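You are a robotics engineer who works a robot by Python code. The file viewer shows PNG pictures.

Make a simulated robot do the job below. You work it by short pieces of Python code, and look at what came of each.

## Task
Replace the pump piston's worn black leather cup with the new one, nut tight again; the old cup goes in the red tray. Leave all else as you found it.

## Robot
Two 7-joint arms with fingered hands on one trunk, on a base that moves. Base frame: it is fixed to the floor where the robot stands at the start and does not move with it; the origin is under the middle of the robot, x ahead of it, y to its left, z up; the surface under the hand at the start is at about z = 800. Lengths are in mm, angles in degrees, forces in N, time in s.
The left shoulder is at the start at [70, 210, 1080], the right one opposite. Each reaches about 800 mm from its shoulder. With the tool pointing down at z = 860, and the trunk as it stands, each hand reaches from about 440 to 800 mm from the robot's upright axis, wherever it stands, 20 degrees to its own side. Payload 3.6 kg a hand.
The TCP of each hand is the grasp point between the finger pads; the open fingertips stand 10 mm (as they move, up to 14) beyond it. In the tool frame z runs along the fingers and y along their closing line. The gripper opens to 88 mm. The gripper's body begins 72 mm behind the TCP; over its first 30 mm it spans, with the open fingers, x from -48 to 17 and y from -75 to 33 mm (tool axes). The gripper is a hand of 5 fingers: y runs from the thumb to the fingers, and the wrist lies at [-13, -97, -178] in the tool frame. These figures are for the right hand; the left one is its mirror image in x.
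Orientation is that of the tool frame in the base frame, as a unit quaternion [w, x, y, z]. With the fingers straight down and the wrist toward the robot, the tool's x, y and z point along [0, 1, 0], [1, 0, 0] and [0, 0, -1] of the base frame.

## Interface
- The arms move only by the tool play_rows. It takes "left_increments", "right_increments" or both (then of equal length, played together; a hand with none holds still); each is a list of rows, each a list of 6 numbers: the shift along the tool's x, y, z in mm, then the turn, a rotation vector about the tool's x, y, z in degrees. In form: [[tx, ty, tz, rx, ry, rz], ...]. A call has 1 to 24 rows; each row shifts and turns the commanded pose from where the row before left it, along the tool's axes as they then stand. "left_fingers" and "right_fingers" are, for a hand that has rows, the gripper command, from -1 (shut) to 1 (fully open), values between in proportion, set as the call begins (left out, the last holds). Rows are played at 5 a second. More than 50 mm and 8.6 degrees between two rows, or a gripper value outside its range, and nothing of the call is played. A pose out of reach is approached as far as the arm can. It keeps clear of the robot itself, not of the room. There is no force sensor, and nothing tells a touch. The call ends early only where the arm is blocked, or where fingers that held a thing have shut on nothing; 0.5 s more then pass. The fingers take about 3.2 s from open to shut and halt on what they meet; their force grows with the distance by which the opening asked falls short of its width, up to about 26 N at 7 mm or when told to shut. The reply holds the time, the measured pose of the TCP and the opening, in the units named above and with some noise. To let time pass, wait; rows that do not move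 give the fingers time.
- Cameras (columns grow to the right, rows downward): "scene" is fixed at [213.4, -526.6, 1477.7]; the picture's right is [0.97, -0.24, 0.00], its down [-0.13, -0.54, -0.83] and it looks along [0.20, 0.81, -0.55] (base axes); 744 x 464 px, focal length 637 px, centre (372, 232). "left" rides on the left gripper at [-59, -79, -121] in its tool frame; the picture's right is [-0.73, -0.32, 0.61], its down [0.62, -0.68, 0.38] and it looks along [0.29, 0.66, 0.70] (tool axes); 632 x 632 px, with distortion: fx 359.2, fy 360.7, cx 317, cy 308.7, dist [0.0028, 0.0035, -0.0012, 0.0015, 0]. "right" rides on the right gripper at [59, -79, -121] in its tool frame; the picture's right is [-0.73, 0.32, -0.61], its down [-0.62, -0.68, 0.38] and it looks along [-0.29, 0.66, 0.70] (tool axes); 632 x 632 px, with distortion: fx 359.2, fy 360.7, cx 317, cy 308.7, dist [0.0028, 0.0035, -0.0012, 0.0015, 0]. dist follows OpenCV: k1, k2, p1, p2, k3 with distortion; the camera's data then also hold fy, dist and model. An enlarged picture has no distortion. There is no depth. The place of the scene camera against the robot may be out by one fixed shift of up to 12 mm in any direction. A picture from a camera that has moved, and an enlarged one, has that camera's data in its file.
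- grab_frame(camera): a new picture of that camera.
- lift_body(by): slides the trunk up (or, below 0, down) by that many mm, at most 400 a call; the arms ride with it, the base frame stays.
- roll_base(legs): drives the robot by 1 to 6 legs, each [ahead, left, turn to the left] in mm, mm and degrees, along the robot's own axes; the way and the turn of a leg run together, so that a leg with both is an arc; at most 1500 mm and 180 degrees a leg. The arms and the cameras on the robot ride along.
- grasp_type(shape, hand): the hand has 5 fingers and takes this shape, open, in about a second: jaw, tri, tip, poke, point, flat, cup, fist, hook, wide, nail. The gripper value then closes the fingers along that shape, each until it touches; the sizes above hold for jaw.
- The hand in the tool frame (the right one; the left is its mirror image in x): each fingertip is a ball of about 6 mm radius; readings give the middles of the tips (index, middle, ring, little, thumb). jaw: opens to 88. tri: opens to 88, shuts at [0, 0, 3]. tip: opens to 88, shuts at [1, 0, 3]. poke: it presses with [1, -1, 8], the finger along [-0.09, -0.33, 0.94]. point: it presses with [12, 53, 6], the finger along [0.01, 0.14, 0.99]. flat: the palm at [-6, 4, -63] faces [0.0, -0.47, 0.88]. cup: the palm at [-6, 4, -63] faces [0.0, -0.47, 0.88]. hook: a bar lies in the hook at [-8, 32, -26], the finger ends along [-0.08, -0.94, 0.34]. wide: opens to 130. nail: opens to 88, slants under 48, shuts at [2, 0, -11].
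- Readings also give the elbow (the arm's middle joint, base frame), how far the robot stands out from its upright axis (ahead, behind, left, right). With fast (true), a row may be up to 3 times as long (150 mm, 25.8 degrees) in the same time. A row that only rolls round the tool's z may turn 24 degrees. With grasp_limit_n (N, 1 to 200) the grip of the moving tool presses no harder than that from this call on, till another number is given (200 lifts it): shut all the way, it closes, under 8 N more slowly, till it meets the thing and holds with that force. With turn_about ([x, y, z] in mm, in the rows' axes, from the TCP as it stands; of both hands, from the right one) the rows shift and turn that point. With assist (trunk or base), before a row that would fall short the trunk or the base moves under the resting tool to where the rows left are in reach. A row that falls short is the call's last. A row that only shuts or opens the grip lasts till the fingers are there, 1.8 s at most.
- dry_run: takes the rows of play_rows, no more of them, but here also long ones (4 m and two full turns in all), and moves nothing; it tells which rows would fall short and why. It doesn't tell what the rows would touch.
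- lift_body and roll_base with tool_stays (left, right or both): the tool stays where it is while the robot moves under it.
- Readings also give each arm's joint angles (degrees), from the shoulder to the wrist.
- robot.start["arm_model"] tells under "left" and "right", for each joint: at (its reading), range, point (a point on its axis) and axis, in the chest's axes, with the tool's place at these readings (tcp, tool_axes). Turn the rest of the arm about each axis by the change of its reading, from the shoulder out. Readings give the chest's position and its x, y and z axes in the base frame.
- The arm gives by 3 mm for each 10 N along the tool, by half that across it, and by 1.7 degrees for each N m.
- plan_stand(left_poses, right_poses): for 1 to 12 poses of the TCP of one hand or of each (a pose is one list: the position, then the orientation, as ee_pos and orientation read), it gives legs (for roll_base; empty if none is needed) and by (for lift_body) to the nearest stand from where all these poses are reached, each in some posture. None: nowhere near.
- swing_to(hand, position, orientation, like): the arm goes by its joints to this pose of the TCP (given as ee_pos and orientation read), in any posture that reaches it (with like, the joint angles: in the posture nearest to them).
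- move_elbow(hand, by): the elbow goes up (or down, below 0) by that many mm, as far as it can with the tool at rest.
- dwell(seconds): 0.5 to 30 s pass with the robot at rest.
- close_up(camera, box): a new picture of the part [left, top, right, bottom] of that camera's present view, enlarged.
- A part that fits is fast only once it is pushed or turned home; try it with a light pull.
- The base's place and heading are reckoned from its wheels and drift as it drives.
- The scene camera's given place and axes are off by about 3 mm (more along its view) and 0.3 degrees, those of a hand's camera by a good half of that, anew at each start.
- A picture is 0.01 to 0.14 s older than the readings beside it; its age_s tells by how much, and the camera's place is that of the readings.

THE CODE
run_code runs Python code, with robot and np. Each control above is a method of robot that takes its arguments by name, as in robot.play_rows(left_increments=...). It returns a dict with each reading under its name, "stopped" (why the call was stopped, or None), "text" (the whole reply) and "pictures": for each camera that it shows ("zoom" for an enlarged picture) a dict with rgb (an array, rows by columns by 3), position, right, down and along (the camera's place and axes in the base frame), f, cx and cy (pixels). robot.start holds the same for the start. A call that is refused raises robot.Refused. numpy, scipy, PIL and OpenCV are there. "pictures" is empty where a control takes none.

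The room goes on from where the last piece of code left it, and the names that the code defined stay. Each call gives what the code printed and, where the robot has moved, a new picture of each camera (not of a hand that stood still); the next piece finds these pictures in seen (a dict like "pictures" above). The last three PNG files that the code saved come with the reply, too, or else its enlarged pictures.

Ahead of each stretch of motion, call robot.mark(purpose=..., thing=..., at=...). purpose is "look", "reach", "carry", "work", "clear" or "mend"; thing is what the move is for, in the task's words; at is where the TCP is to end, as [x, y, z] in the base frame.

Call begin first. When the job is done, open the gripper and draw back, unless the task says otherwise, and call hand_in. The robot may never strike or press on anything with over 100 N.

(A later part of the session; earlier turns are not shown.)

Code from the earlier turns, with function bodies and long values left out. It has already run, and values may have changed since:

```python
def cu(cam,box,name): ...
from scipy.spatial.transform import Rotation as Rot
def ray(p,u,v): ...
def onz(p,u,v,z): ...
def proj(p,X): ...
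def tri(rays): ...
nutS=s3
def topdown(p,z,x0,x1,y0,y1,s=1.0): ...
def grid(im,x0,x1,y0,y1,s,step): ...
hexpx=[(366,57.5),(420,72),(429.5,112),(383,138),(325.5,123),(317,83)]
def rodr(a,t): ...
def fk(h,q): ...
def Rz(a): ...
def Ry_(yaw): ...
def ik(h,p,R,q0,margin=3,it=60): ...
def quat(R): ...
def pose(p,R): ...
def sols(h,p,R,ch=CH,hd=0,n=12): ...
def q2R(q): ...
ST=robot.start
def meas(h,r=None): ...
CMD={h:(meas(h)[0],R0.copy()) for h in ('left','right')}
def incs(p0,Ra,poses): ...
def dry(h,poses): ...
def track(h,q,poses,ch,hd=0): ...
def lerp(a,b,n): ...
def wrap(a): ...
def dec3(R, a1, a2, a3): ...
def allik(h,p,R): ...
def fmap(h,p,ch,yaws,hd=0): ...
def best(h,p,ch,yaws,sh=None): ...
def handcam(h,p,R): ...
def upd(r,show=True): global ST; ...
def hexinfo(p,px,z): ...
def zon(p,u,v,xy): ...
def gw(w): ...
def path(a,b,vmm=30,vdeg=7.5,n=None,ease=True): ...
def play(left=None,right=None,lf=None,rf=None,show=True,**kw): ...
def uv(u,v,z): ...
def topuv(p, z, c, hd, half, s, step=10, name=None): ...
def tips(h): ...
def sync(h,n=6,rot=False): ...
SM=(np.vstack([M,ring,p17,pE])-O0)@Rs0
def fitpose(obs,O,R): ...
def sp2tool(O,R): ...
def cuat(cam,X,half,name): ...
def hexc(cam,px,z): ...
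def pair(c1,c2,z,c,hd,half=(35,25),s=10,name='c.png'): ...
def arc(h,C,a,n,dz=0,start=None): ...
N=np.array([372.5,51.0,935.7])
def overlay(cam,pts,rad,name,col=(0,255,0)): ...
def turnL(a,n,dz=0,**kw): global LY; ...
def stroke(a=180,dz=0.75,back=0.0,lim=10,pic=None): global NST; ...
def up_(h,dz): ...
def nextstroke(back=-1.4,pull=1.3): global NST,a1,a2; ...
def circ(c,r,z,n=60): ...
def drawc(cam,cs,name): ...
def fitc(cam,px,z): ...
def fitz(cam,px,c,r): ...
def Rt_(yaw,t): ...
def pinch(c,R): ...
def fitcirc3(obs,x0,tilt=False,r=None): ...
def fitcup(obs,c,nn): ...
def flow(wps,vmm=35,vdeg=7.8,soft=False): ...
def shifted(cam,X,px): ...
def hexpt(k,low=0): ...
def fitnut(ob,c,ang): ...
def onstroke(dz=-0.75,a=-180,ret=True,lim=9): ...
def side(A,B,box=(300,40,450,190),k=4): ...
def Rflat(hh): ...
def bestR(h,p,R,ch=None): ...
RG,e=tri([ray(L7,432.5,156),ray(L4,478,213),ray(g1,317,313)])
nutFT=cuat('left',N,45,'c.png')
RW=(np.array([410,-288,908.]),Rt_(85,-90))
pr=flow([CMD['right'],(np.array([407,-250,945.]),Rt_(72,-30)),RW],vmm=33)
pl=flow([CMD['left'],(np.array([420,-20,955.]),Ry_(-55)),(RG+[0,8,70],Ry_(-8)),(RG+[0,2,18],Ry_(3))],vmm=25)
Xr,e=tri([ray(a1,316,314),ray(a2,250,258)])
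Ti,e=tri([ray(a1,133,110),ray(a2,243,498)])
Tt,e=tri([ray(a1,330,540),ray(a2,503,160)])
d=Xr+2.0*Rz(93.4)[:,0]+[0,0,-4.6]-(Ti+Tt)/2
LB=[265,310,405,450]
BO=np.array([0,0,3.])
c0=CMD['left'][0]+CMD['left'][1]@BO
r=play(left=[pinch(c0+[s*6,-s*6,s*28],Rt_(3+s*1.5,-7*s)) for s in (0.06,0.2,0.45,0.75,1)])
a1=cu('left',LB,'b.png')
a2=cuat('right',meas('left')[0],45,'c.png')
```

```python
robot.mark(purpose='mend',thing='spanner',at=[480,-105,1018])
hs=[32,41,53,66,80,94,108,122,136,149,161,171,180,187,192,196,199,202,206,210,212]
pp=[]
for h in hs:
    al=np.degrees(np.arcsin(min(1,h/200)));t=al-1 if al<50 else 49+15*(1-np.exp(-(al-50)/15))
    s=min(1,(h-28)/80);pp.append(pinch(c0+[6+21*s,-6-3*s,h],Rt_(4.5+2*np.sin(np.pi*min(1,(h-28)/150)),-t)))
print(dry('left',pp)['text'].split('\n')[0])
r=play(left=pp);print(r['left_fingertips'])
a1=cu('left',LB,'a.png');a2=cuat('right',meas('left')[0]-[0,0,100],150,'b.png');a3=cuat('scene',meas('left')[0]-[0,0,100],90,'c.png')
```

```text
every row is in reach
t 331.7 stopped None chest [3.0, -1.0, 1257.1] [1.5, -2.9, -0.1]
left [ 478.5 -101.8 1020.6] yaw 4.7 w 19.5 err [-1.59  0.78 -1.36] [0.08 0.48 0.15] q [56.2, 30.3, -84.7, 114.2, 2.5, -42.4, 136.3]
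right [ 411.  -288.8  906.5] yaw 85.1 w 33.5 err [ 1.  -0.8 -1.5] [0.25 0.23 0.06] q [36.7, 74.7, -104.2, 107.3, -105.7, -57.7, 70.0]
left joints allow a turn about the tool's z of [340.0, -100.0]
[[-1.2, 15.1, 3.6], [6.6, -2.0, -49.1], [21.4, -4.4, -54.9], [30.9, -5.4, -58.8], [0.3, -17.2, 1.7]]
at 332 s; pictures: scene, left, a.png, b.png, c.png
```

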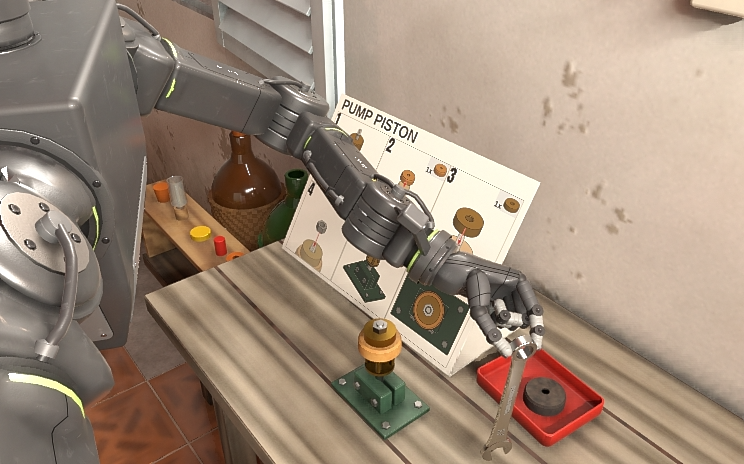

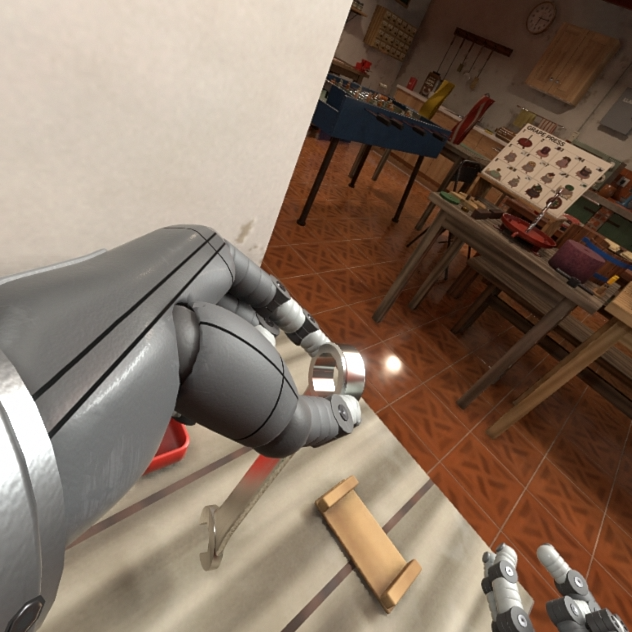

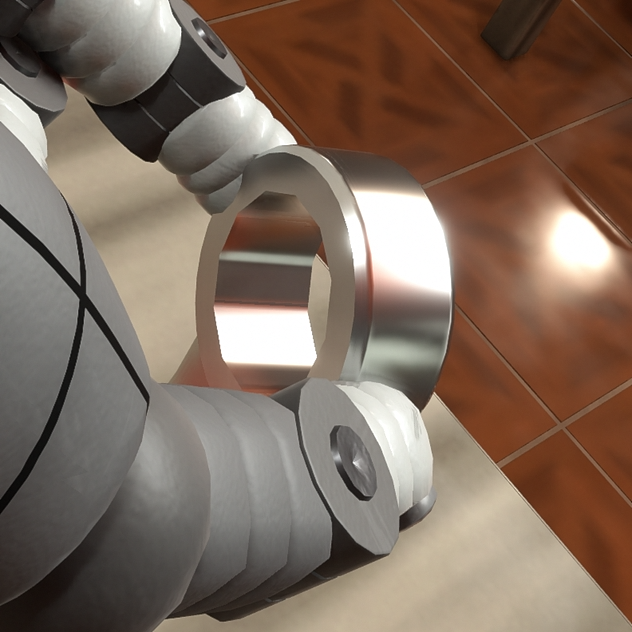

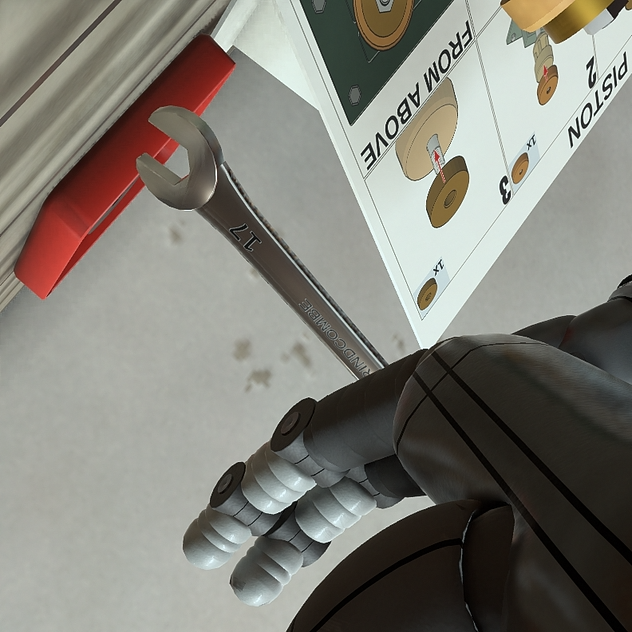

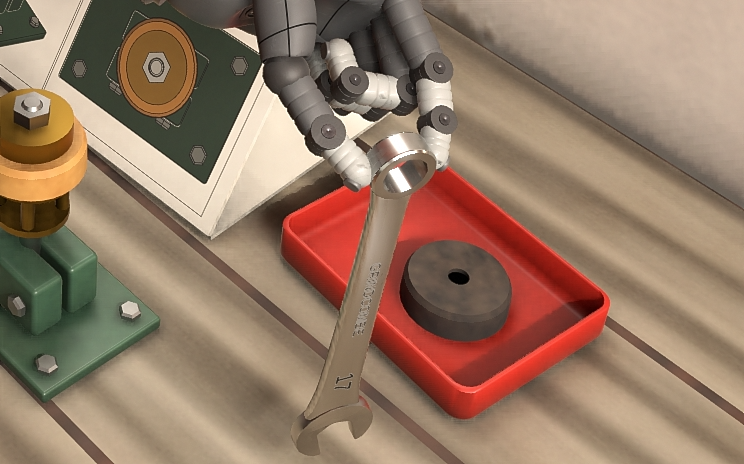

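```python
SM=np.vstack([SM[:7],[SM[4,0],SM[4,1],-8.5]])
b2=cuat('right',meas('left')[0]-[0,-15,150],70,'b.png')
cs_=shifted(a3,np.array([372.5,51.3,935.6]),(32,104.5))
obs=[(a2,0,(150,120)),(a2,1,(187,151)),(a2,2,(175,186)),(a2,3,(138,157)),(a2,5,(245,238)),(a2,6,(308,308)),(cs_,0,(320,455)),(cs_,1,(317,433)),(cs_,2,(349,419)),(cs_,3,(354,440)),(cs_,4,(409,172)),(cs_,5,(343,381)),(cs_,6,(357,331)),(a1,7,(267,297))]
Rg=np.c_[[0,0,-1],[1,0,0],[0,-1,0]].astype(float)@Rz(15)
O,R,e=fitpose(obs,np.array([480,-90,835.]),Rg);Rh=R@Rz(-15);print(O,e);print(Rh)
b1=cuat('left',O,55,'a.png')
def drawsp(cam,O,R,name):
    drawc(cam,[O+SM[:7]@R.T,O+(SM[:4]+[0,0,-6.3])@R.T],name)
drawsp(b1,O,R,'a.png');drawsp(b2,O,R,'b.png')
print(SM@Rz(-15))
```

```text
[480.98 -94.   835.88] 0.677081471822453
[[-0.01  0.99  0.14]
 [ 0.07  0.14 -0.99]
 [-1.    0.   -0.07]]
[[  15.03   -5.36    0.  ]
 [  -2.46   -9.82    0.  ]
 [  -7.2     7.23    0.  ]
 [  10.1    12.09    0.  ]
 [-185.32   -1.9     1.5 ]
 [ -40.71   -2.32   -1.  ]
 [ -78.36   -2.15   -1.  ]
 [-185.32   -1.9    -8.5 ]]
at 332 s; pictures: a.png, b.png
```

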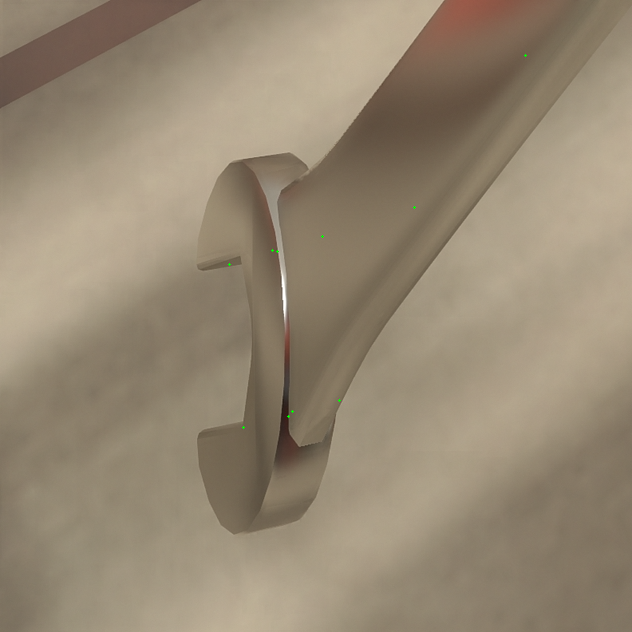

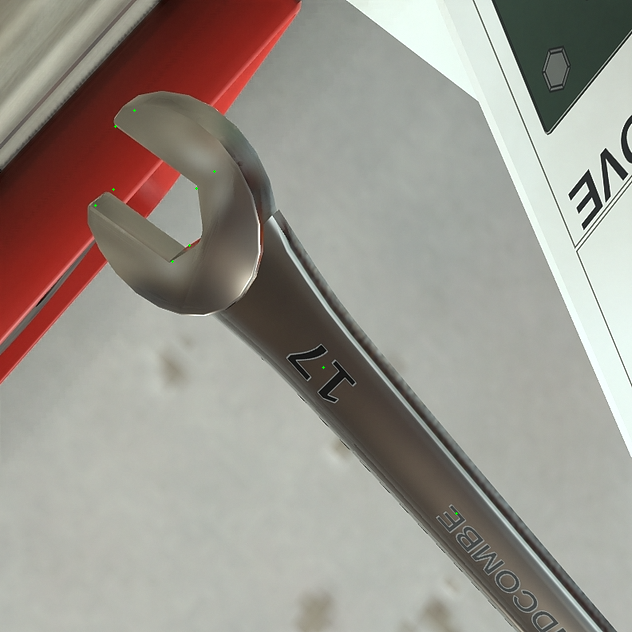

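```python
SM=np.vstack([SM[:8],SM[:4]+[0,0,-6.3]])
obs+=[(b1,8,(199,432)),(b1,9,(243,423)),(b1,10,(241,257)),(b1,11,(200,268))]
O,R,e=fitpose(obs,O,R);Rh=R@Rz(-15);print(O,e);print(Rh)
G=O+Rh@[-90,-2.1,-3.2];RT=np.c_[Rh[:,0],-Rh[:,2],Rh[:,1]]
TK=(G-2.7*RT[:,2],RT);print(TK[0])
robot.mark(purpose='reach',thing='spanner',at=TK[0].tolist())
pp=flow([CMD['right'],(TK[0]-42*RT[:,2]-25*RT[:,1],RT),(TK[0]-22*RT[:,2],RT),(TK[0]-4*RT[:,2],RT)],vmm=22,soft=True)
print(dry('right',pp)['text'].split('\n')[0])
r=play(right=pp,rf=gw(30));print(r['right_fingertips'])
a1=cuat('left',G,80,'a.png');a2=cu('right',[40,140,380,480],'b.png');a3=cuat('scene',G,45,'c.png')
```

```text
[482.   -90.83 835.33] 1.0334070448659598
[[-0.01  0.99  0.12]
 [ 0.09  0.12 -0.99]
 [-1.    0.   -0.09]]
[477.4  -96.23 925.24]
every row is in reach
t 334.8 stopped None chest [4.0, -1.6, 1256.2] [1.5, -2.9, -0.1]
left [ 478.5 -101.4 1020.6] yaw 4.7 w 18.7 err [-1.59  1.18 -1.36] [0.08 0.48 0.15] q [56.2, 30.3, -84.7, 114.3, 2.5, -42.5, 136.3]
right [474.7 -95.5 925. ] yaw 97.2 w 30.9 err [ 1.27  1.22 -0.22] [ 0.18 -0.04  0.16] q [42.7, 51.7, -98.5, 106.5, -95.7, -42.8, 59.3]
right joints allow a turn about the tool's z of [150.0, -90.0]
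[[6.4, 21.5, 2.7], [-7.4, 20.0, 2.8], [-21.2, -5.3, -46.4], [-29.6, -6.7, -51.5], [0.0, -21.9, 1.4]]
at 335 s; pictures: scene, right, a.png, b.png, c.png
```

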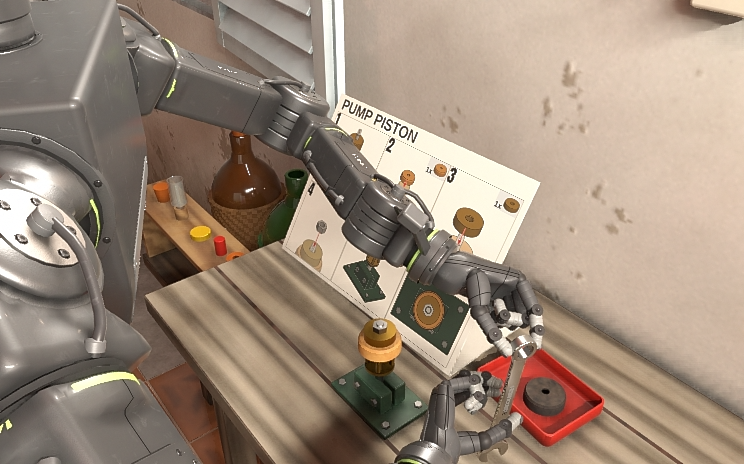

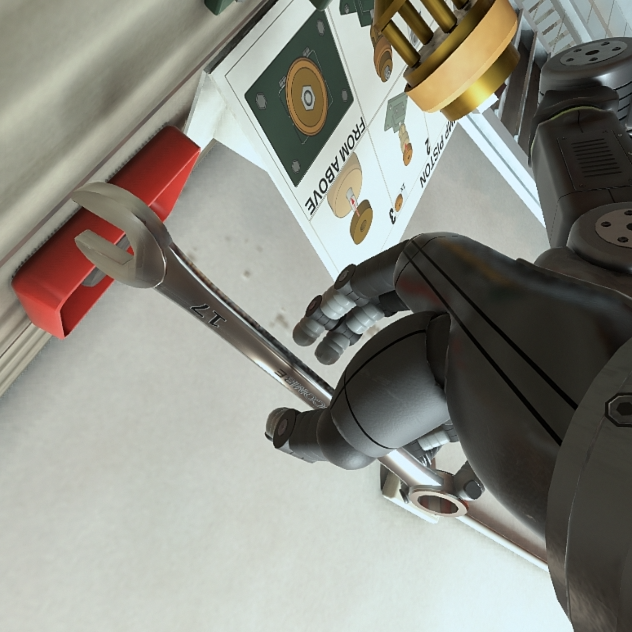

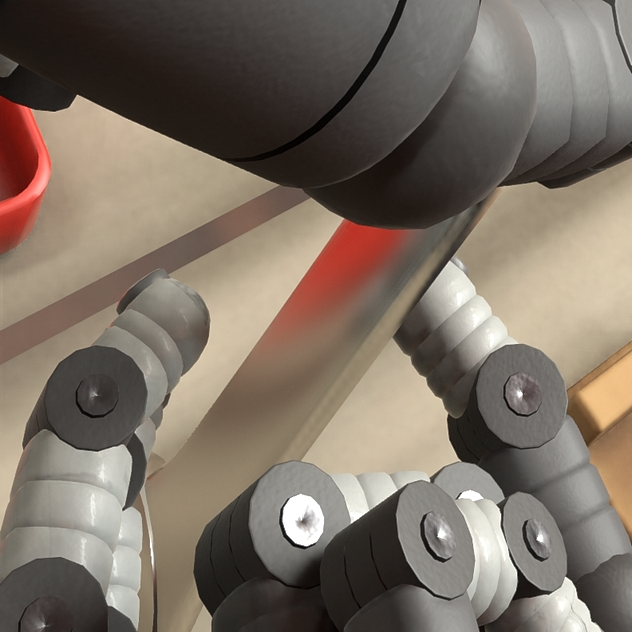

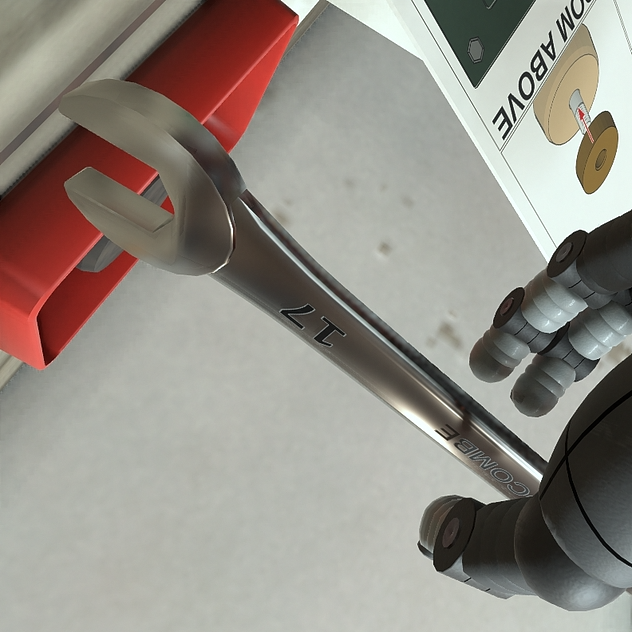

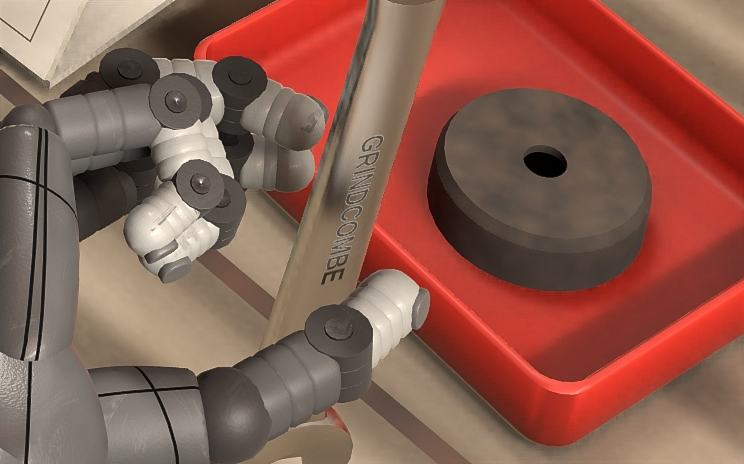

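```python
R9=seen['right']
cs2=shifted(a3,np.array([372.5,51.3,935.6]),proj(a3,np.array([372.5,51.3,935.6]))[0]+ (np.array([cs_['cx'],cs_['cy']])-[obs[6][0]['cx'],obs[6][0]['cy']]))
ob2=[(a2,0,(62,110)),(a2,1,(156,167)),(a2,2,(154,231)),(a2,3,(70,188)),(a2,5,(313,325)),(a2,6,(446,433)),(R9,4,(438,505))]
O2,R2_,e=fitpose(ob2+obs[:6],O,R);p,Rt=meas('right');print(e,Rt.T@(O2+R2_@Rz(-15)@[-90,-2.1,-3.2]-p));print(Rt.T@R2_@Rz(-15))
O2,R2_,e=fitpose(ob2,O,R);print(e,Rt.T@(O2+R2_@Rz(-15)@[-90,-2.1,-3.2]-p))
T=tips('right')[[0,1,4]];cs2=shifted(a3,T.mean(0),np.mean([(289,165),(300,122),(393,298)],0))
cr2=shifted(a2,T.mean(0),np.mean([(492,360),(533,394),(444,520)],0));print(cr2['cx']-a2['cx'],cr2['cy']-a2['cy'])
E,e=tri([ray(cs2,332,277),ray(cr2,446,433)]);print(Rt.T@(E-p),e)
```

```text
1.266970522646969 [-2.16 -3.52  4.51]
[[ 1.    0.01  0.02]
 [ 0.02 -0.06 -1.  ]
 [-0.01  1.   -0.06]]
0.5855133357151653 [-2.71 -3.97  3.28]
-9.909793733258823 13.270824297598153
[10.57 -5.7  -2.02] [0.29804741336256385, 0.298047413362531]
at 335 s; pictures: none, as the robot has not moved
```

```python
cl2=shifted(a1,T[1:].mean(0),np.mean([(168,314),(437,298)],0));print(cl2['cx']-a1['cx'],cl2['cy']-a1['cy'],proj(cl2,T))
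A=[];b=[]
for cam,(q1,q2) in ((cl2,((350,305),(280,400))),(cs2,((377.5,100),(330.5,250))),(cr2,((350,343),(500,461)))):
    o,d1=ray(cam,*q1);_,d2=ray(cam,*q2);n=np.cross(d1,d2);n/=np.linalg.norm(n);A.append((Rt.T@n)[1:]);b.append(n@(o-p))
A=np.array(A);b=np.array(b);s=np.linalg.lstsq(A,b,rcond=None)[0];print(A,b,s,A@s-b)
```

```text
-27.98831272103871 -22.49870130451643 [[127.15 365.22]
 [168.89 316.75]
 [419.48 296.59]]
[[ 0.6   0.8 ]
 [ 0.7  -0.72]
 [-0.83  0.56]] [-4.32 -1.14  0.98] [-3.55 -2.61] [0.11 0.53 0.52]
at 335 s; pictures: none, as the robot has not moved
```

```python
p0,Rc=CMD['right'];tg=(p0+Rc@[-1.0,-3.0,-4.6],Rc)
r=play(right=[((p0+tg[0])/2,Rc)]+[tg]*7,rf=-1,grasp_limit_n=12);print(r['right_fingertips'],r['left_fingertips'])
a1=cuat('left',G,80,'a.png');a2=cu('right',[40,140,380,480],'b.png');a3=cuat('scene',G,45,'c.png')
```

```text
t 337.0 stopped None chest [3.9, -1.6, 1256.2] [1.5, -2.9, -0.1]
left [ 478.5 -101.4 1020.5] yaw 4.7 w 17.0 err [-1.59  1.18 -1.46] [0.08 0.48 0.15] q [56.2, 30.3, -84.7, 114.3, 2.5, -42.4, 136.2]
right [470.7 -98.2 926.3] yaw 97.2 w 0.0 err [1.46 2.14 0.37] [ 0.18 -0.04  0.16] q [42.4, 52.6, -98.7, 107.2, -96.1, -43.1, 59.4]
right joints allow a turn about the tool's z of [150.0, -90.0]
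[[8.5, 1.7, 4.1], [-8.2, 2.9, 3.1], [-21.4, -5.5, -51.1], [-30.8, -7.0, -56.3], [-0.5, -10.4, 2.1]] [[-1.2, 15.1, 3.6], [6.6, -2.0, -49.1], [22.2, -4.1, -55.5], [30.9, -5.4, -58.8], [0.5, -16.5, 3.3]]
at 337 s; pictures: scene, right, a.png, b.png, c.png
```

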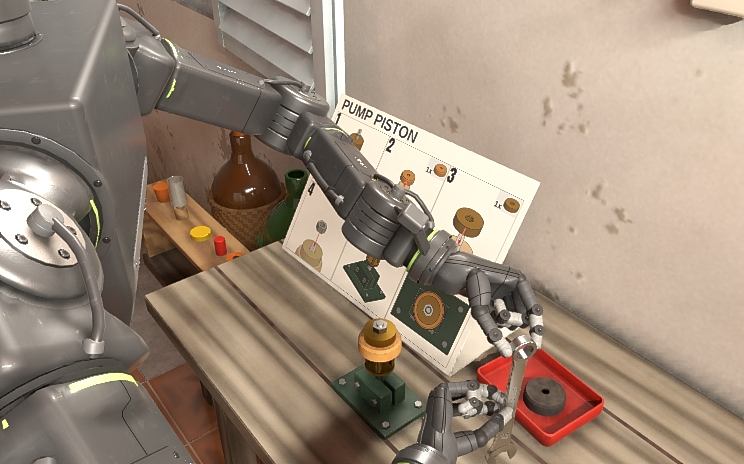

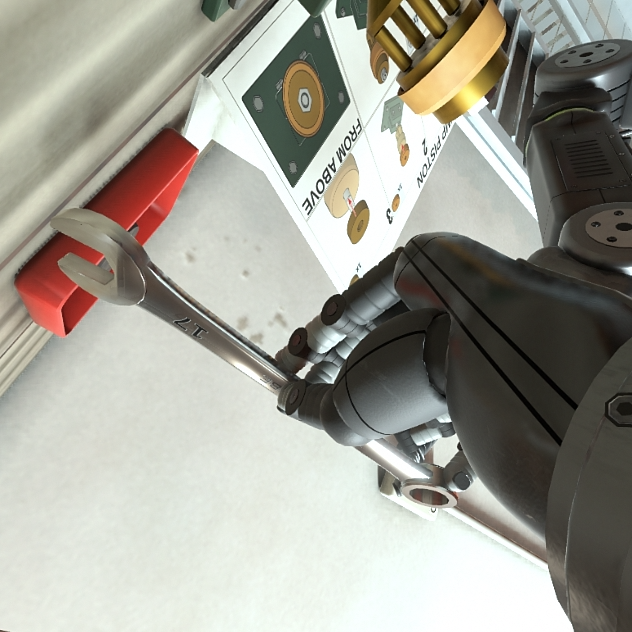

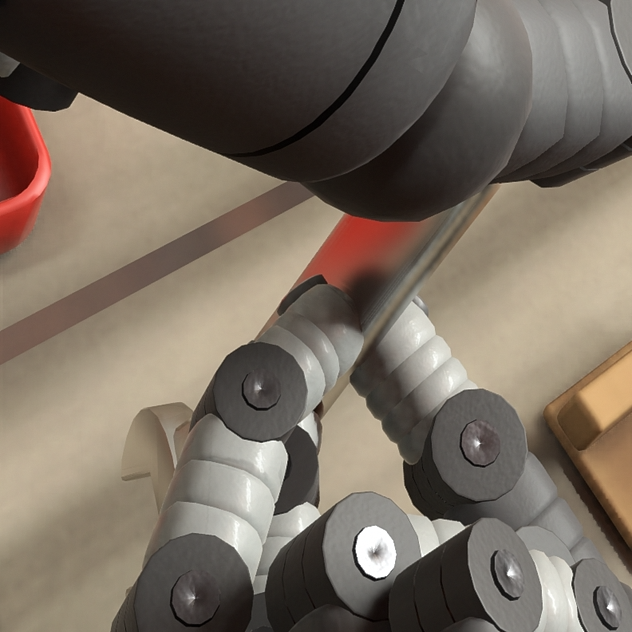

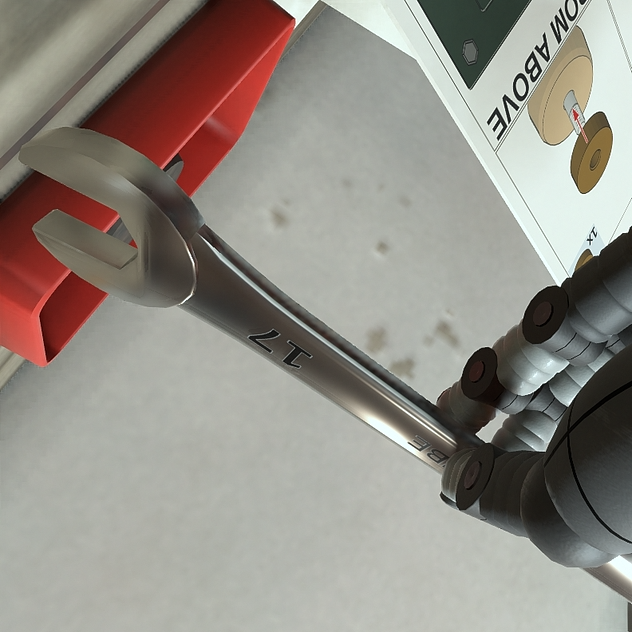

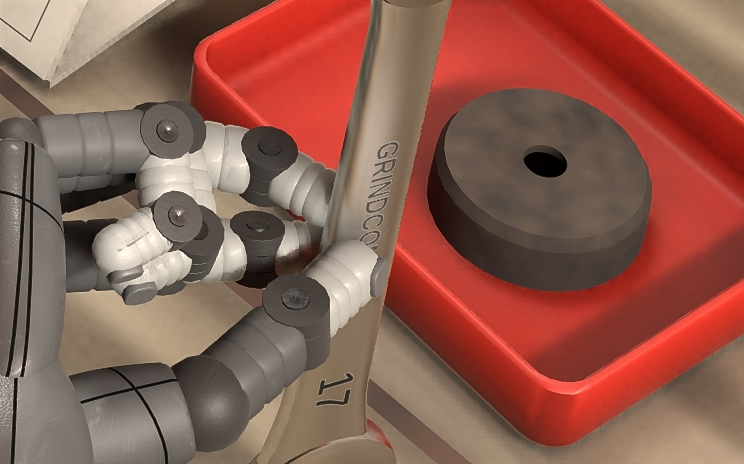

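```python
robot.mark(purpose='clear',thing='spanner',at=[375,205,1010])
r=play(left=[CMD['left']],lf=gw(52),show=False)
b1=cu('right',[40,140,380,480],'a.png')
p0,Rc=CMD['left'];LW=(np.array([375,205,1010.]),Ry_(-70))
pp=flow([CMD['left'],(p0-32*Rc[:,2]+[0,0,12],Rc),LW],vmm=32);print(dry('left',pp)['text'].split('\n')[0])
r=play(left=pp);print(r['right_fingertips'])
a2=cu('right',[40,140,380,480],'b.png');a3=cuat('scene',G,80,'c.png')
```

```text
every row is in reach
t 343.2 stopped None chest [3.4, 0.5, 1257.1] [1.5, -2.9, -0.1]
left [ 374.4  205.1 1010.9] yaw -70.0 w 55.3 err [-0.6  0.1  0.9] [-0.04  0.23  0.04] q [35.1, 76.5, -44.9, 130.6, 90.7, -56.0, -25.1]
right [470.9 -97.1 925.6] yaw 97.3 w 0.0 err [ 1.66  3.24 -0.33] [ 0.1  -0.04  0.24] q [42.4, 52.4, -98.7, 106.9, -96.2, -43.1, 59.6]
left joints allow a turn about the tool's z of [170.0, -40.0]
[[8.7, 2.2, 4.7], [-6.3, 4.1, 2.8], [-21.0, -3.1, -55.3], [-31.9, -3.8, -58.9], [1.6, -9.5, 2.2]]
at 343 s; pictures: scene, left, a.png, b.png, c.png
```

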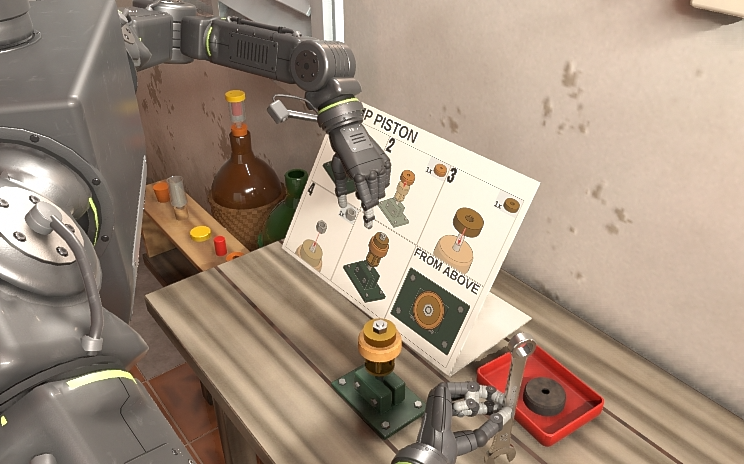

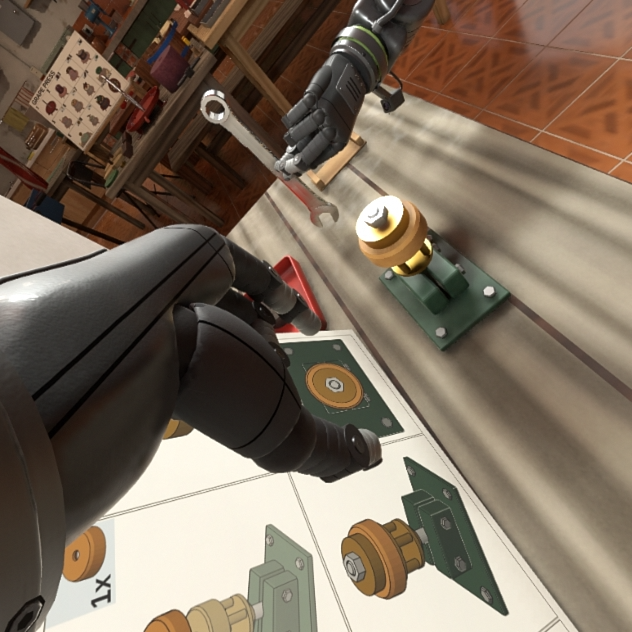

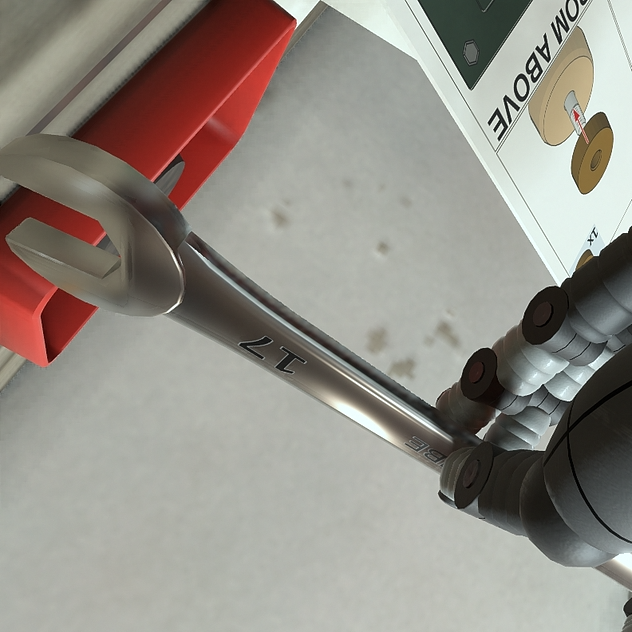

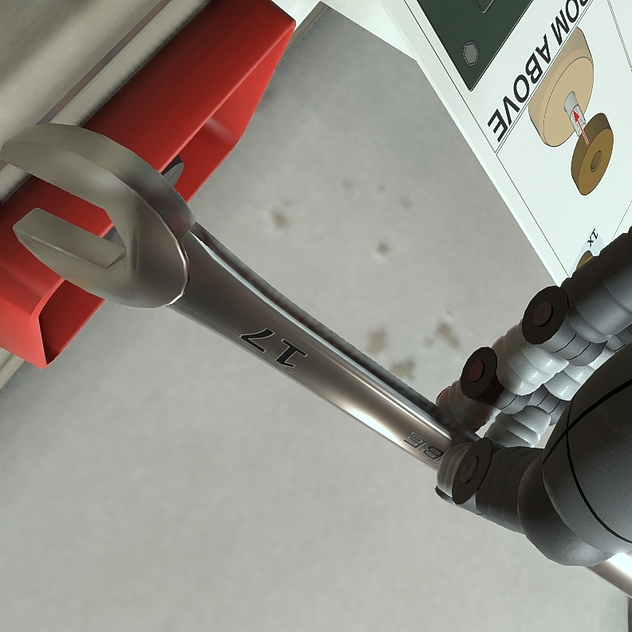

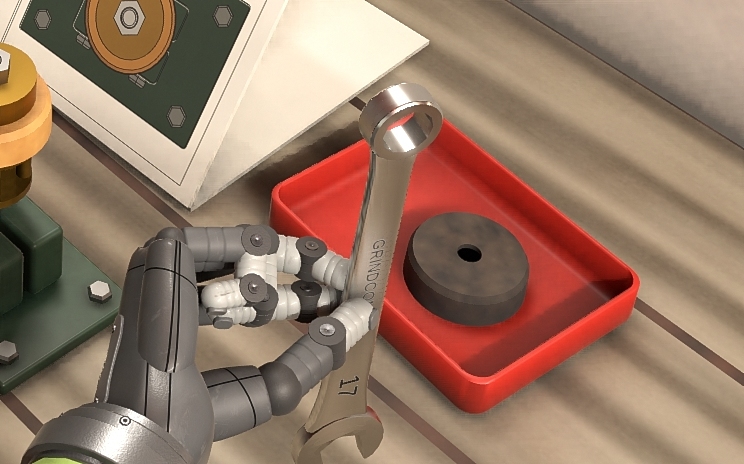

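```python
R9=robot.grab_frame(camera='right')['pictures']['right'];L9=seen['left']
b3=cu('right',[385,455,465,535],'a.png');b4=cu('left',[190,80,350,240],'b.png')
dsc=np.array([cs_['cx'],cs_['cy']])
Ns=np.array([372.5,51.3,935.6]);o,d=ray(nutS,*np.mean(hexpx,0));Nsc=o+d*np.linalg.norm(Ns-o)
def scn(cam): c=dict(cam);c['position']=cam['position']+(Ns-Nsc);return c
obs=[(a2,0,(3,159)),(a2,1,(113,218)),(a2,2,(108,268)),(a2,3,(17,231)),(a2,5,(274,348)),(a2,6,(414,440)),(scn(a3),4,(406,131)),(scn(a3),5,(347,387)),(L9,7,(214,108))]
O,R,e=fitpose(obs,O,R);p,Rt=meas('right');SPt=(Rt.T@(O-p),Rt.T@R);print(e,SPt[0]);print(SPt[1]@Rz(-15))
hd=68.9;N=np.array([372.3,51.2,935.6])
pre=sp2tool(N+[0,0,4]-44*Rz(hd)[:,0],Rz(hd));print(pre[0])
mid=path(CMD['right'],pre,n=5,ease=False)[2]
pp=flow([CMD['right'],(mid[0]+[0,-35,22],mid[1]),pre],vmm=22,vdeg=7.5,soft=True)
print(len(pp),dry('right',pp[1::2]+[pre,sp2tool(N,Rz(hd)),sp2tool(N,Rz(hd-30))])['text'].split('\n')[0])
for p_,R_ in pp[::2]:
    Oo=p_+R_@SPt[0];cam=p_+R_@[62,-86,-128];print(Oo.round(),np.linalg.norm((Oo-N)[:2]).round(),cam.round(),(p_+R_@[-100,0,0]).round())
```

```text
1.2625706595392268 [ 89.25 -14.8   11.46]
[[ 1.    0.   -0.06]
 [-0.06 -0.07 -1.  ]
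 [-0.01  1.   -0.07]]
[313.79 -69.94 930.64]
24 right hand would fall short: row 8, 9, 10, 11, 12, 13, 14, 15 (row 8: joint 3, 5 at its end (1 is at the shoulder); short by 8.0 mm and 8.0 degrees; another posture of the arm reaches the last pose; with assist the robot looks for a place from which the rows are in reach)
[ 482. -107.  837.] 192.0 [ 354. -199.  855.] [ 467. -109. 1026.]
[ 484. -112.  845.] 198.0 [ 365. -217.  852.] [ 446. -111. 1031.]
[ 485. -116.  858.] 202.0 [ 386. -240.  852.] [ 415. -115. 1035.]
[ 485. -115.  872.] 200.0 [ 410. -254.  857.] [ 384. -120. 1033.]
[ 481. -110.  887.] 194.0 [ 435. -260.  868.] [ 355. -126. 1028.]
[ 475. -101.  901.] 183.0 [ 458. -258.  885.] [ 329. -134. 1019.]
[464. -90. 915.] 168.0 [ 476. -248.  907.] [ 306. -143. 1008.]
[448. -77. 928.] 149.0 [ 488. -231.  933.] [ 288. -154.  995.]
[429. -58. 937.] 123.0 [ 492. -202.  959.] [ 274. -159.  980.]
[405. -34. 941.] 92.0 [ 486. -164.  984.] [ 264. -159.  964.]
[378.  -9. 942.] 60.0 [ 470. -121. 1007.] [ 258. -155.  948.]
[359.   8. 940.] 45.0 [ 455.  -92. 1020.] [ 255. -152.  938.]
at 343 s; pictures: scene, a.png, b.png
```

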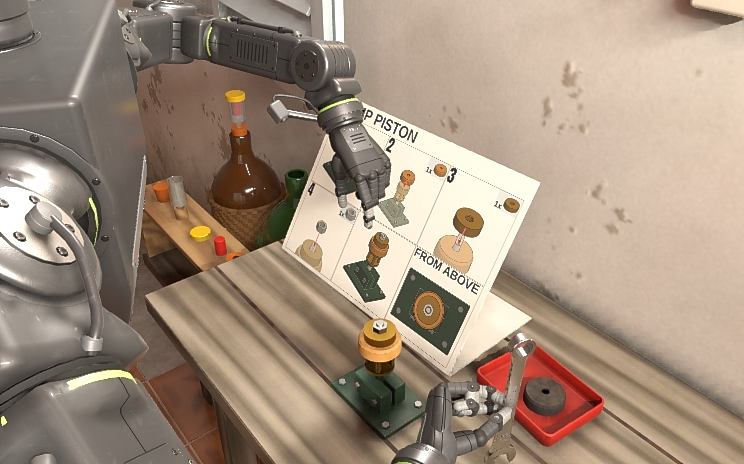

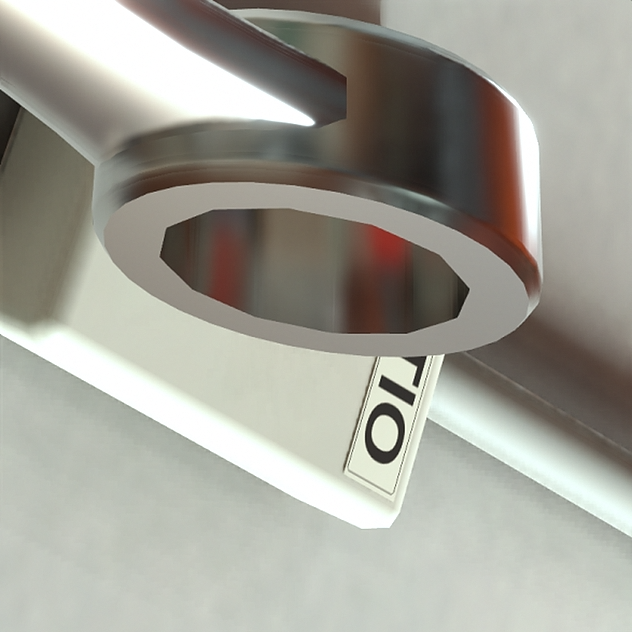

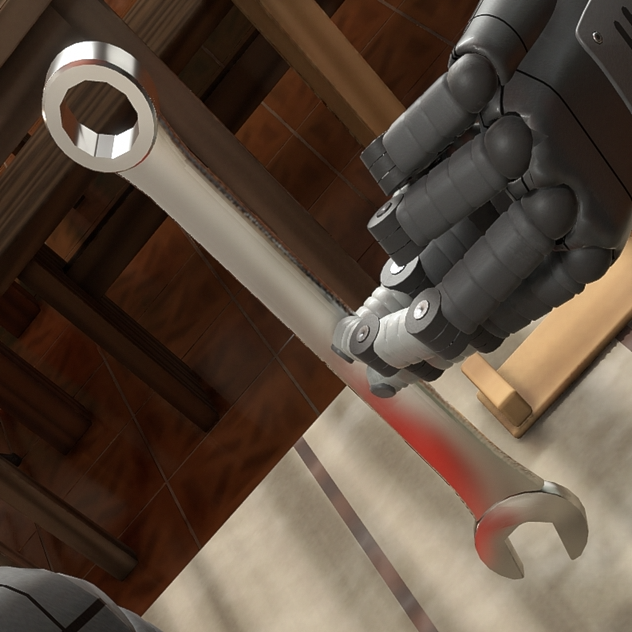

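```python
chs=np.array(ST['chest position']);qa=np.array(ST['right_joint angles'])
Q,mg,E=allik('right',pre[0]-chs,pre[1])
for b in (0,1):
    qb=Q[b,np.argmax(mg[b])];print(qb.round());Rs=[]
    for t in np.linspace(0,1,9):
        P_,R_,pts,_=fk('right',qa+(qb-qa)*t);Rs.append(R_);P_=P_+chs
        print(P_.round(),'head',(P_+R_@SPt[0]).round(),'tail',(P_+R_@[-108,0,0]).round(),'cam',(P_+R_@[62,-86,-128]).round())
    print('turn',sum(Rot.from_matrix(Rs[i+1]@Rs[i].T).magnitude() for i in range(8))*57.3)
for s in (0.35,0.5,0.65):
  m=lerp(CMD['right'],pre,20)[int(s*20)-1]
  for ax,ang in (('z',-25),('z',-45),('x',-25),('x',-45),('y',25),('y',45)):
    Rm=Rot.from_euler(ax,ang,degrees=True).as_matrix()@m[1];w=[CMD['right'],(m[0]+[0,-35,30],Rm),pre]
    tt=dry('right',lerp(w[0],w[1],10)+lerp(w[1],w[2],10)+[sp2tool(N,Rz(hd)),sp2tool(N,Rz(hd-30))])['text'].split('\n')[0]
    print(s,ax,ang,round(sum(Rot.from_matrix(w[i+1][1]@w[i][1].T).magnitude() for i in range(2))*57.3),tt[:60])
```

```text
[  86.   36. -126.   98.  139.  -60.   68.]
[470. -98. 928.] head [ 483. -103.  838.] tail [ 471. -108. 1035.] cam [ 354. -194.  857.]
[ 505. -130.  890.] head [ 487. -121.  801.] tail [ 538. -161.  988.] cam [ 351. -183.  856.]
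[ 513. -160.  846.] head [ 471. -131.  771.] tail [ 565. -214.  923.] cam [ 348. -168.  865.]
[ 494. -181.  807.] head [ 440. -131.  753.] tail [ 551. -257.  858.] cam [ 349. -151.  882.]
[ 454. -189.  784.] head [ 402. -120.  755.] tail [ 500. -283.  809.] cam [ 355. -134.  906.]
[ 403. -181.  785.] head [365. -98. 777.] tail [ 426. -286.  790.] cam [ 370. -117.  934.]
[ 354. -157.  812.] head [341. -67. 818.] tail [ 348. -264.  807.] cam [ 391. -103.  964.]
[ 321. -118.  863.] head [336. -29. 875.] tail [ 284. -219.  859.] cam [420. -93. 994.]
[315. -71. 932.] head [357.  10. 941.] tail [ 251. -158.  938.] cam [ 453.  -88. 1023.]
turn 207.9338624672597
[  86.   36. -126.   98.  -41.   60. -112.]
[470. -98. 928.] head [ 483. -103.  838.] tail [ 471. -108. 1035.] cam [ 354. -194.  857.]
[475. -77. 905.] head [ 499. -112.  824.] tail [ 464.  -48. 1009.] cam [ 378. -206.  866.]
[471. -57. 887.] head [ 513. -108.  824.] tail [439.  -1. 974.] cam [ 406. -209.  884.]
[457. -39. 873.] head [520. -90. 831.] tail [399.  24. 938.] cam [ 434. -200.  906.]
[435. -27. 865.] head [516. -60. 840.] tail [351.  23. 910.] cam [ 457. -179.  928.]
[406. -23. 864.] head [496. -27. 851.] tail [304.  -3. 895.] cam [ 472. -151.  948.]
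[373. -30. 875.] head [459.   0. 868.] tail [269. -49. 897.] cam [ 475. -122.  968.]
[341. -46. 897.] head [409.  14. 897.] tail [ 251. -104.  913.] cam [467. -99. 992.]
[315. -71. 932.] head [357.  10. 941.] tail [ 251. -158.  938.] cam [ 453.  -88. 1023.]
turn 181.53043647397965
0.35 z -25 158 right hand would fall short: row 17, 18, 19, 20, 21, 22 (row
0.35 z -45 172 right hand would fall short: row 17, 18, 19, 20, 21, 22 (row
0.35 x -25 160 right hand would fall short: row 14, 15, 16, 17, 18, 19, 20,
0.35 x -45 174 right hand would fall short: row 10, 11, 12, 13, 14, 15, 16,
0.35 y 25 158 right hand would fall short: row 16, 17, 18, 19, 20, 21, 22 
0.35 y 45 172 right hand would fall short: row 16, 17, 18, 19, 20, 21, 22 
0.5 z -25 157 right hand would fall short: row 16, 17, 18, 19, 20, 21, 22 
0.5 z -45 167 right hand would fall short: row 16, 17, 18, 19, 20, 21, 22 
0.5 x -25 160 right hand would fall short: row 10, 11, 12, 13, 14, 15, 16,
0.5 x -45 173 right hand would fall short: row 8, 9, 10, 11, 12, 13, 14, 1
0.5 y 25 157 right hand would fall short: row 14, 15, 16, 17, 18, 19, 20,
0.5 y 45 166 right hand would fall short: row 12, 13, 14, 15, 16, 17, 18,
0.65 z -25 157 right hand would fall short: row 14, 15, 16, 17, 18, 19, 20,
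0.65 z -45 165 right hand would fall short: row 15, 16, 17, 18, 19, 20, 21,
0.65 x -25 161 right hand would fall short: row 8, 9, 10, 11, 12, 13, 14, 1
0.65 x -45 176 right hand would fall short: row 7, 8, 9, 10, 11, 12, 13, 14
0.65 y 25 156 right hand would fall short: row 9, 10, 11, 12, 13, 14, 15, 
0.65 y 45 164 right hand would fall short: row 9, 10, 11, 12, 13, 14, 15,
at 343 s; pictures: scene
```

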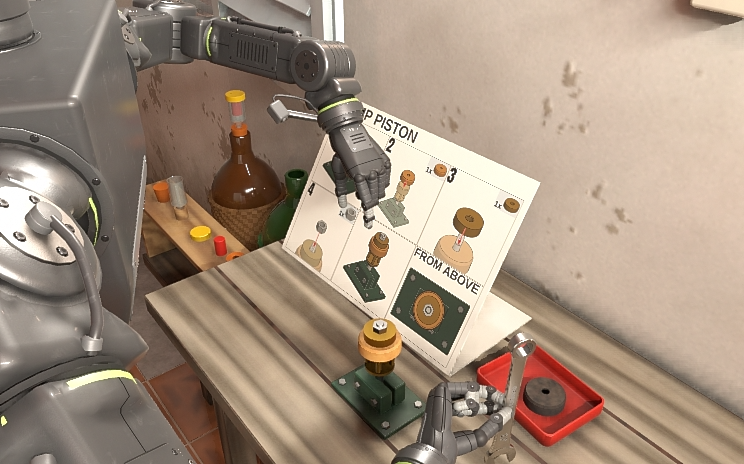

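```python
qb=Q[0,np.argmax(mg[0])]
def mk(k,n):
    w=np.ones(n);w[:3]=[.2,.5,.8];w[-3:]=[.8,.5,.2];out=[]
    R0e=fk('right',qa)[1];R1e=fk('right',qb)[1]
    T_=np.linspace(0,1,101);L=[]
    for t in T_:
        Rj=fk('right',qa+(qb-qa)*t)[1];Rl=Rot.from_rotvec(Rot.from_matrix(R1e@R0e.T).as_rotvec()*t).as_matrix()@R0e
        Rd=Rot.from_rotvec(Rot.from_matrix(pre[1]@CMD['right'][1].T).as_rotvec()*t).as_matrix()@CMD['right'][1]
        L.append((CMD['right'][0]*(1-t)+pre[0]*t+np.sin(np.pi*t)*np.array([10,-45,12]),Rot.from_rotvec(k*Rot.from_matrix(Rj@Rl.T).as_rotvec()).as_matrix()@Rd))
    s=np.r_[0,np.cumsum([Rot.from_matrix(L[i+1][1]@L[i][1].T).magnitude() for i in range(100)])]
    for x in np.cumsum(w)/w.sum()*s[-1]:
        i=min(99,np.searchsorted(s,x-1e-9)-1);f=(x-s[i])/(s[i+1]-s[i]);out.append((L[i][0]*(1-f)+L[i+1][0]*f,Rot.from_rotvec(f*Rot.from_matrix(L[i+1][1]@L[i][1].T).as_rotvec()).as_matrix()@L[i][1]))
    return out,np.degrees(s[-1])
for k in (0.6,0.75,0.9,1.0):
    pp,tot=mk(k,21);print(k,tot,dry('right',pp+[sp2tool(N,Rz(hd)),sp2tool(N,Rz(hd-30))])['text'].split('\n')[0][:90])
pp,tot=mk(0.9,30)
for p_,R_ in pp[::3]:
    Oo=p_+R_@SPt[0];print(Oo.round(),np.linalg.norm((Oo-N)[:2]).round(),(p_+R_@[62,-86,-128]).round(),(p_+R_@[-108,0,0]).round())
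```

```text
0.6 208.51345561604376 every row is in reach
0.75 208.00248213410805 every row is in reach
0.9 207.81423198777597 every row is in reach
1.0 207.74734736556385 every row is in reach
[ 479. -106.  836.] 190.0 [ 349. -194.  858.] [ 471. -112. 1034.]
[ 445. -107.  840.] 174.0 [ 309. -177.  885.] [ 481. -137. 1033.]
[ 404. -103.  854.] 157.0 [ 274. -150.  933.] [ 485. -168. 1022.]
[370. -91. 874.] 142.0 [ 261. -119.  986.] [ 477. -195. 1004.]
[348. -73. 895.] 127.0 [ 273.  -89. 1035.] [ 458. -214.  982.]
[353. -57. 917.] 110.0 [ 319.  -72. 1072.] [ 443. -228.  959.]
[357. -42. 936.] 95.0 [ 368.  -66. 1093.] [ 409. -233.  942.]
[356. -25. 947.] 78.0 [ 408.  -64. 1092.] [ 359. -222.  933.]
[357.  -7. 948.] 60.0 [ 439.  -70. 1069.] [ 307. -198.  931.]
[357.   7. 942.] 47.0 [ 452.  -83. 1032.] [ 261. -166.  935.]
at 343 s; pictures: scene
```

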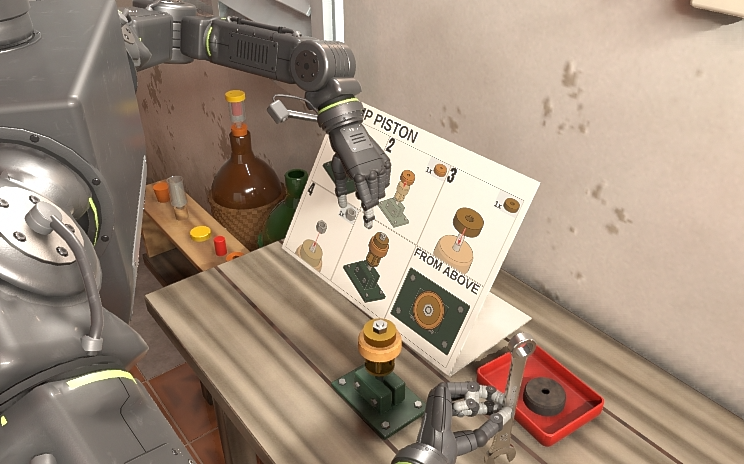

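```python
full,tot=mk(0.75,212)
def resample(L,s0,s1,n,ramp=(.25,.6)):
    s=np.r_[0,np.cumsum([np.degrees(Rot.from_matrix(L[i+1][1]@L[i][1].T).magnitude()) for i in range(len(L)-1)])];s1=min(s1,s[-1])
    w=np.ones(n);w[:len(ramp)]=ramp;w[-len(ramp):]=ramp[::-1];out=[]
    for x in s0+np.cumsum(w)/w.sum()*(s1-s0):
        i=min(len(L)-2,np.searchsorted(s,x-1e-9)-1);f=(x-s[i])/(s[i+1]-s[i]);out.append((L[i][0]*(1-f)+L[i+1][0]*f,Rot.from_rotvec(f*Rot.from_matrix(L[i+1][1]@L[i][1].T).as_rotvec()).as_matrix()@L[i][1]))
    return out
full=[CMD['right']]+full
robot.mark(purpose='carry',thing='spanner',at=sp2tool(N,Rz(hd))[0].tolist())
r=play(right=resample(full,0,183,24));print(r['right_fingertips'])
Oo=meas('right')[0]+meas('right')[1]@SPt[0]
a1=cuat('left',(Oo+N)/2,75,'a.png');a2=cu('right',[0,120,240,360],'b.png');b3=cu('right',[375,445,485,555],'c.png')
```

```text
t 349.3 stopped None chest [2.3, -0.2, 1256.9] [1.5, -2.9, -0.1]
left [ 374.4  205.3 1010.9] yaw -70.0 w 55.3 err [-0.6  0.3  0.9] [-0.06  0.34  0.04] q [35.2, 76.6, -44.9, 130.7, 90.7, -56.1, -25.0]
right [ 355.8 -103.4  934.8] yaw -13.9 w 0.0 err [ 2.12  1.38 -2.36] [ 0.02 -0.33  0.01] q [84.7, 40.8, -112.7, 101.1, 112.4, -68.9, 70.5]
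right joints allow a turn about the tool's z of [50.0, -100.0]
[[8.9, 2.7, 4.2], [-6.3, 4.1, 2.8], [-21.0, -3.1, -55.3], [-31.9, -3.8, -58.9], [1.6, -9.5, 2.2]]
at 349 s; pictures: scene, right, a.png, b.png, c.png
```

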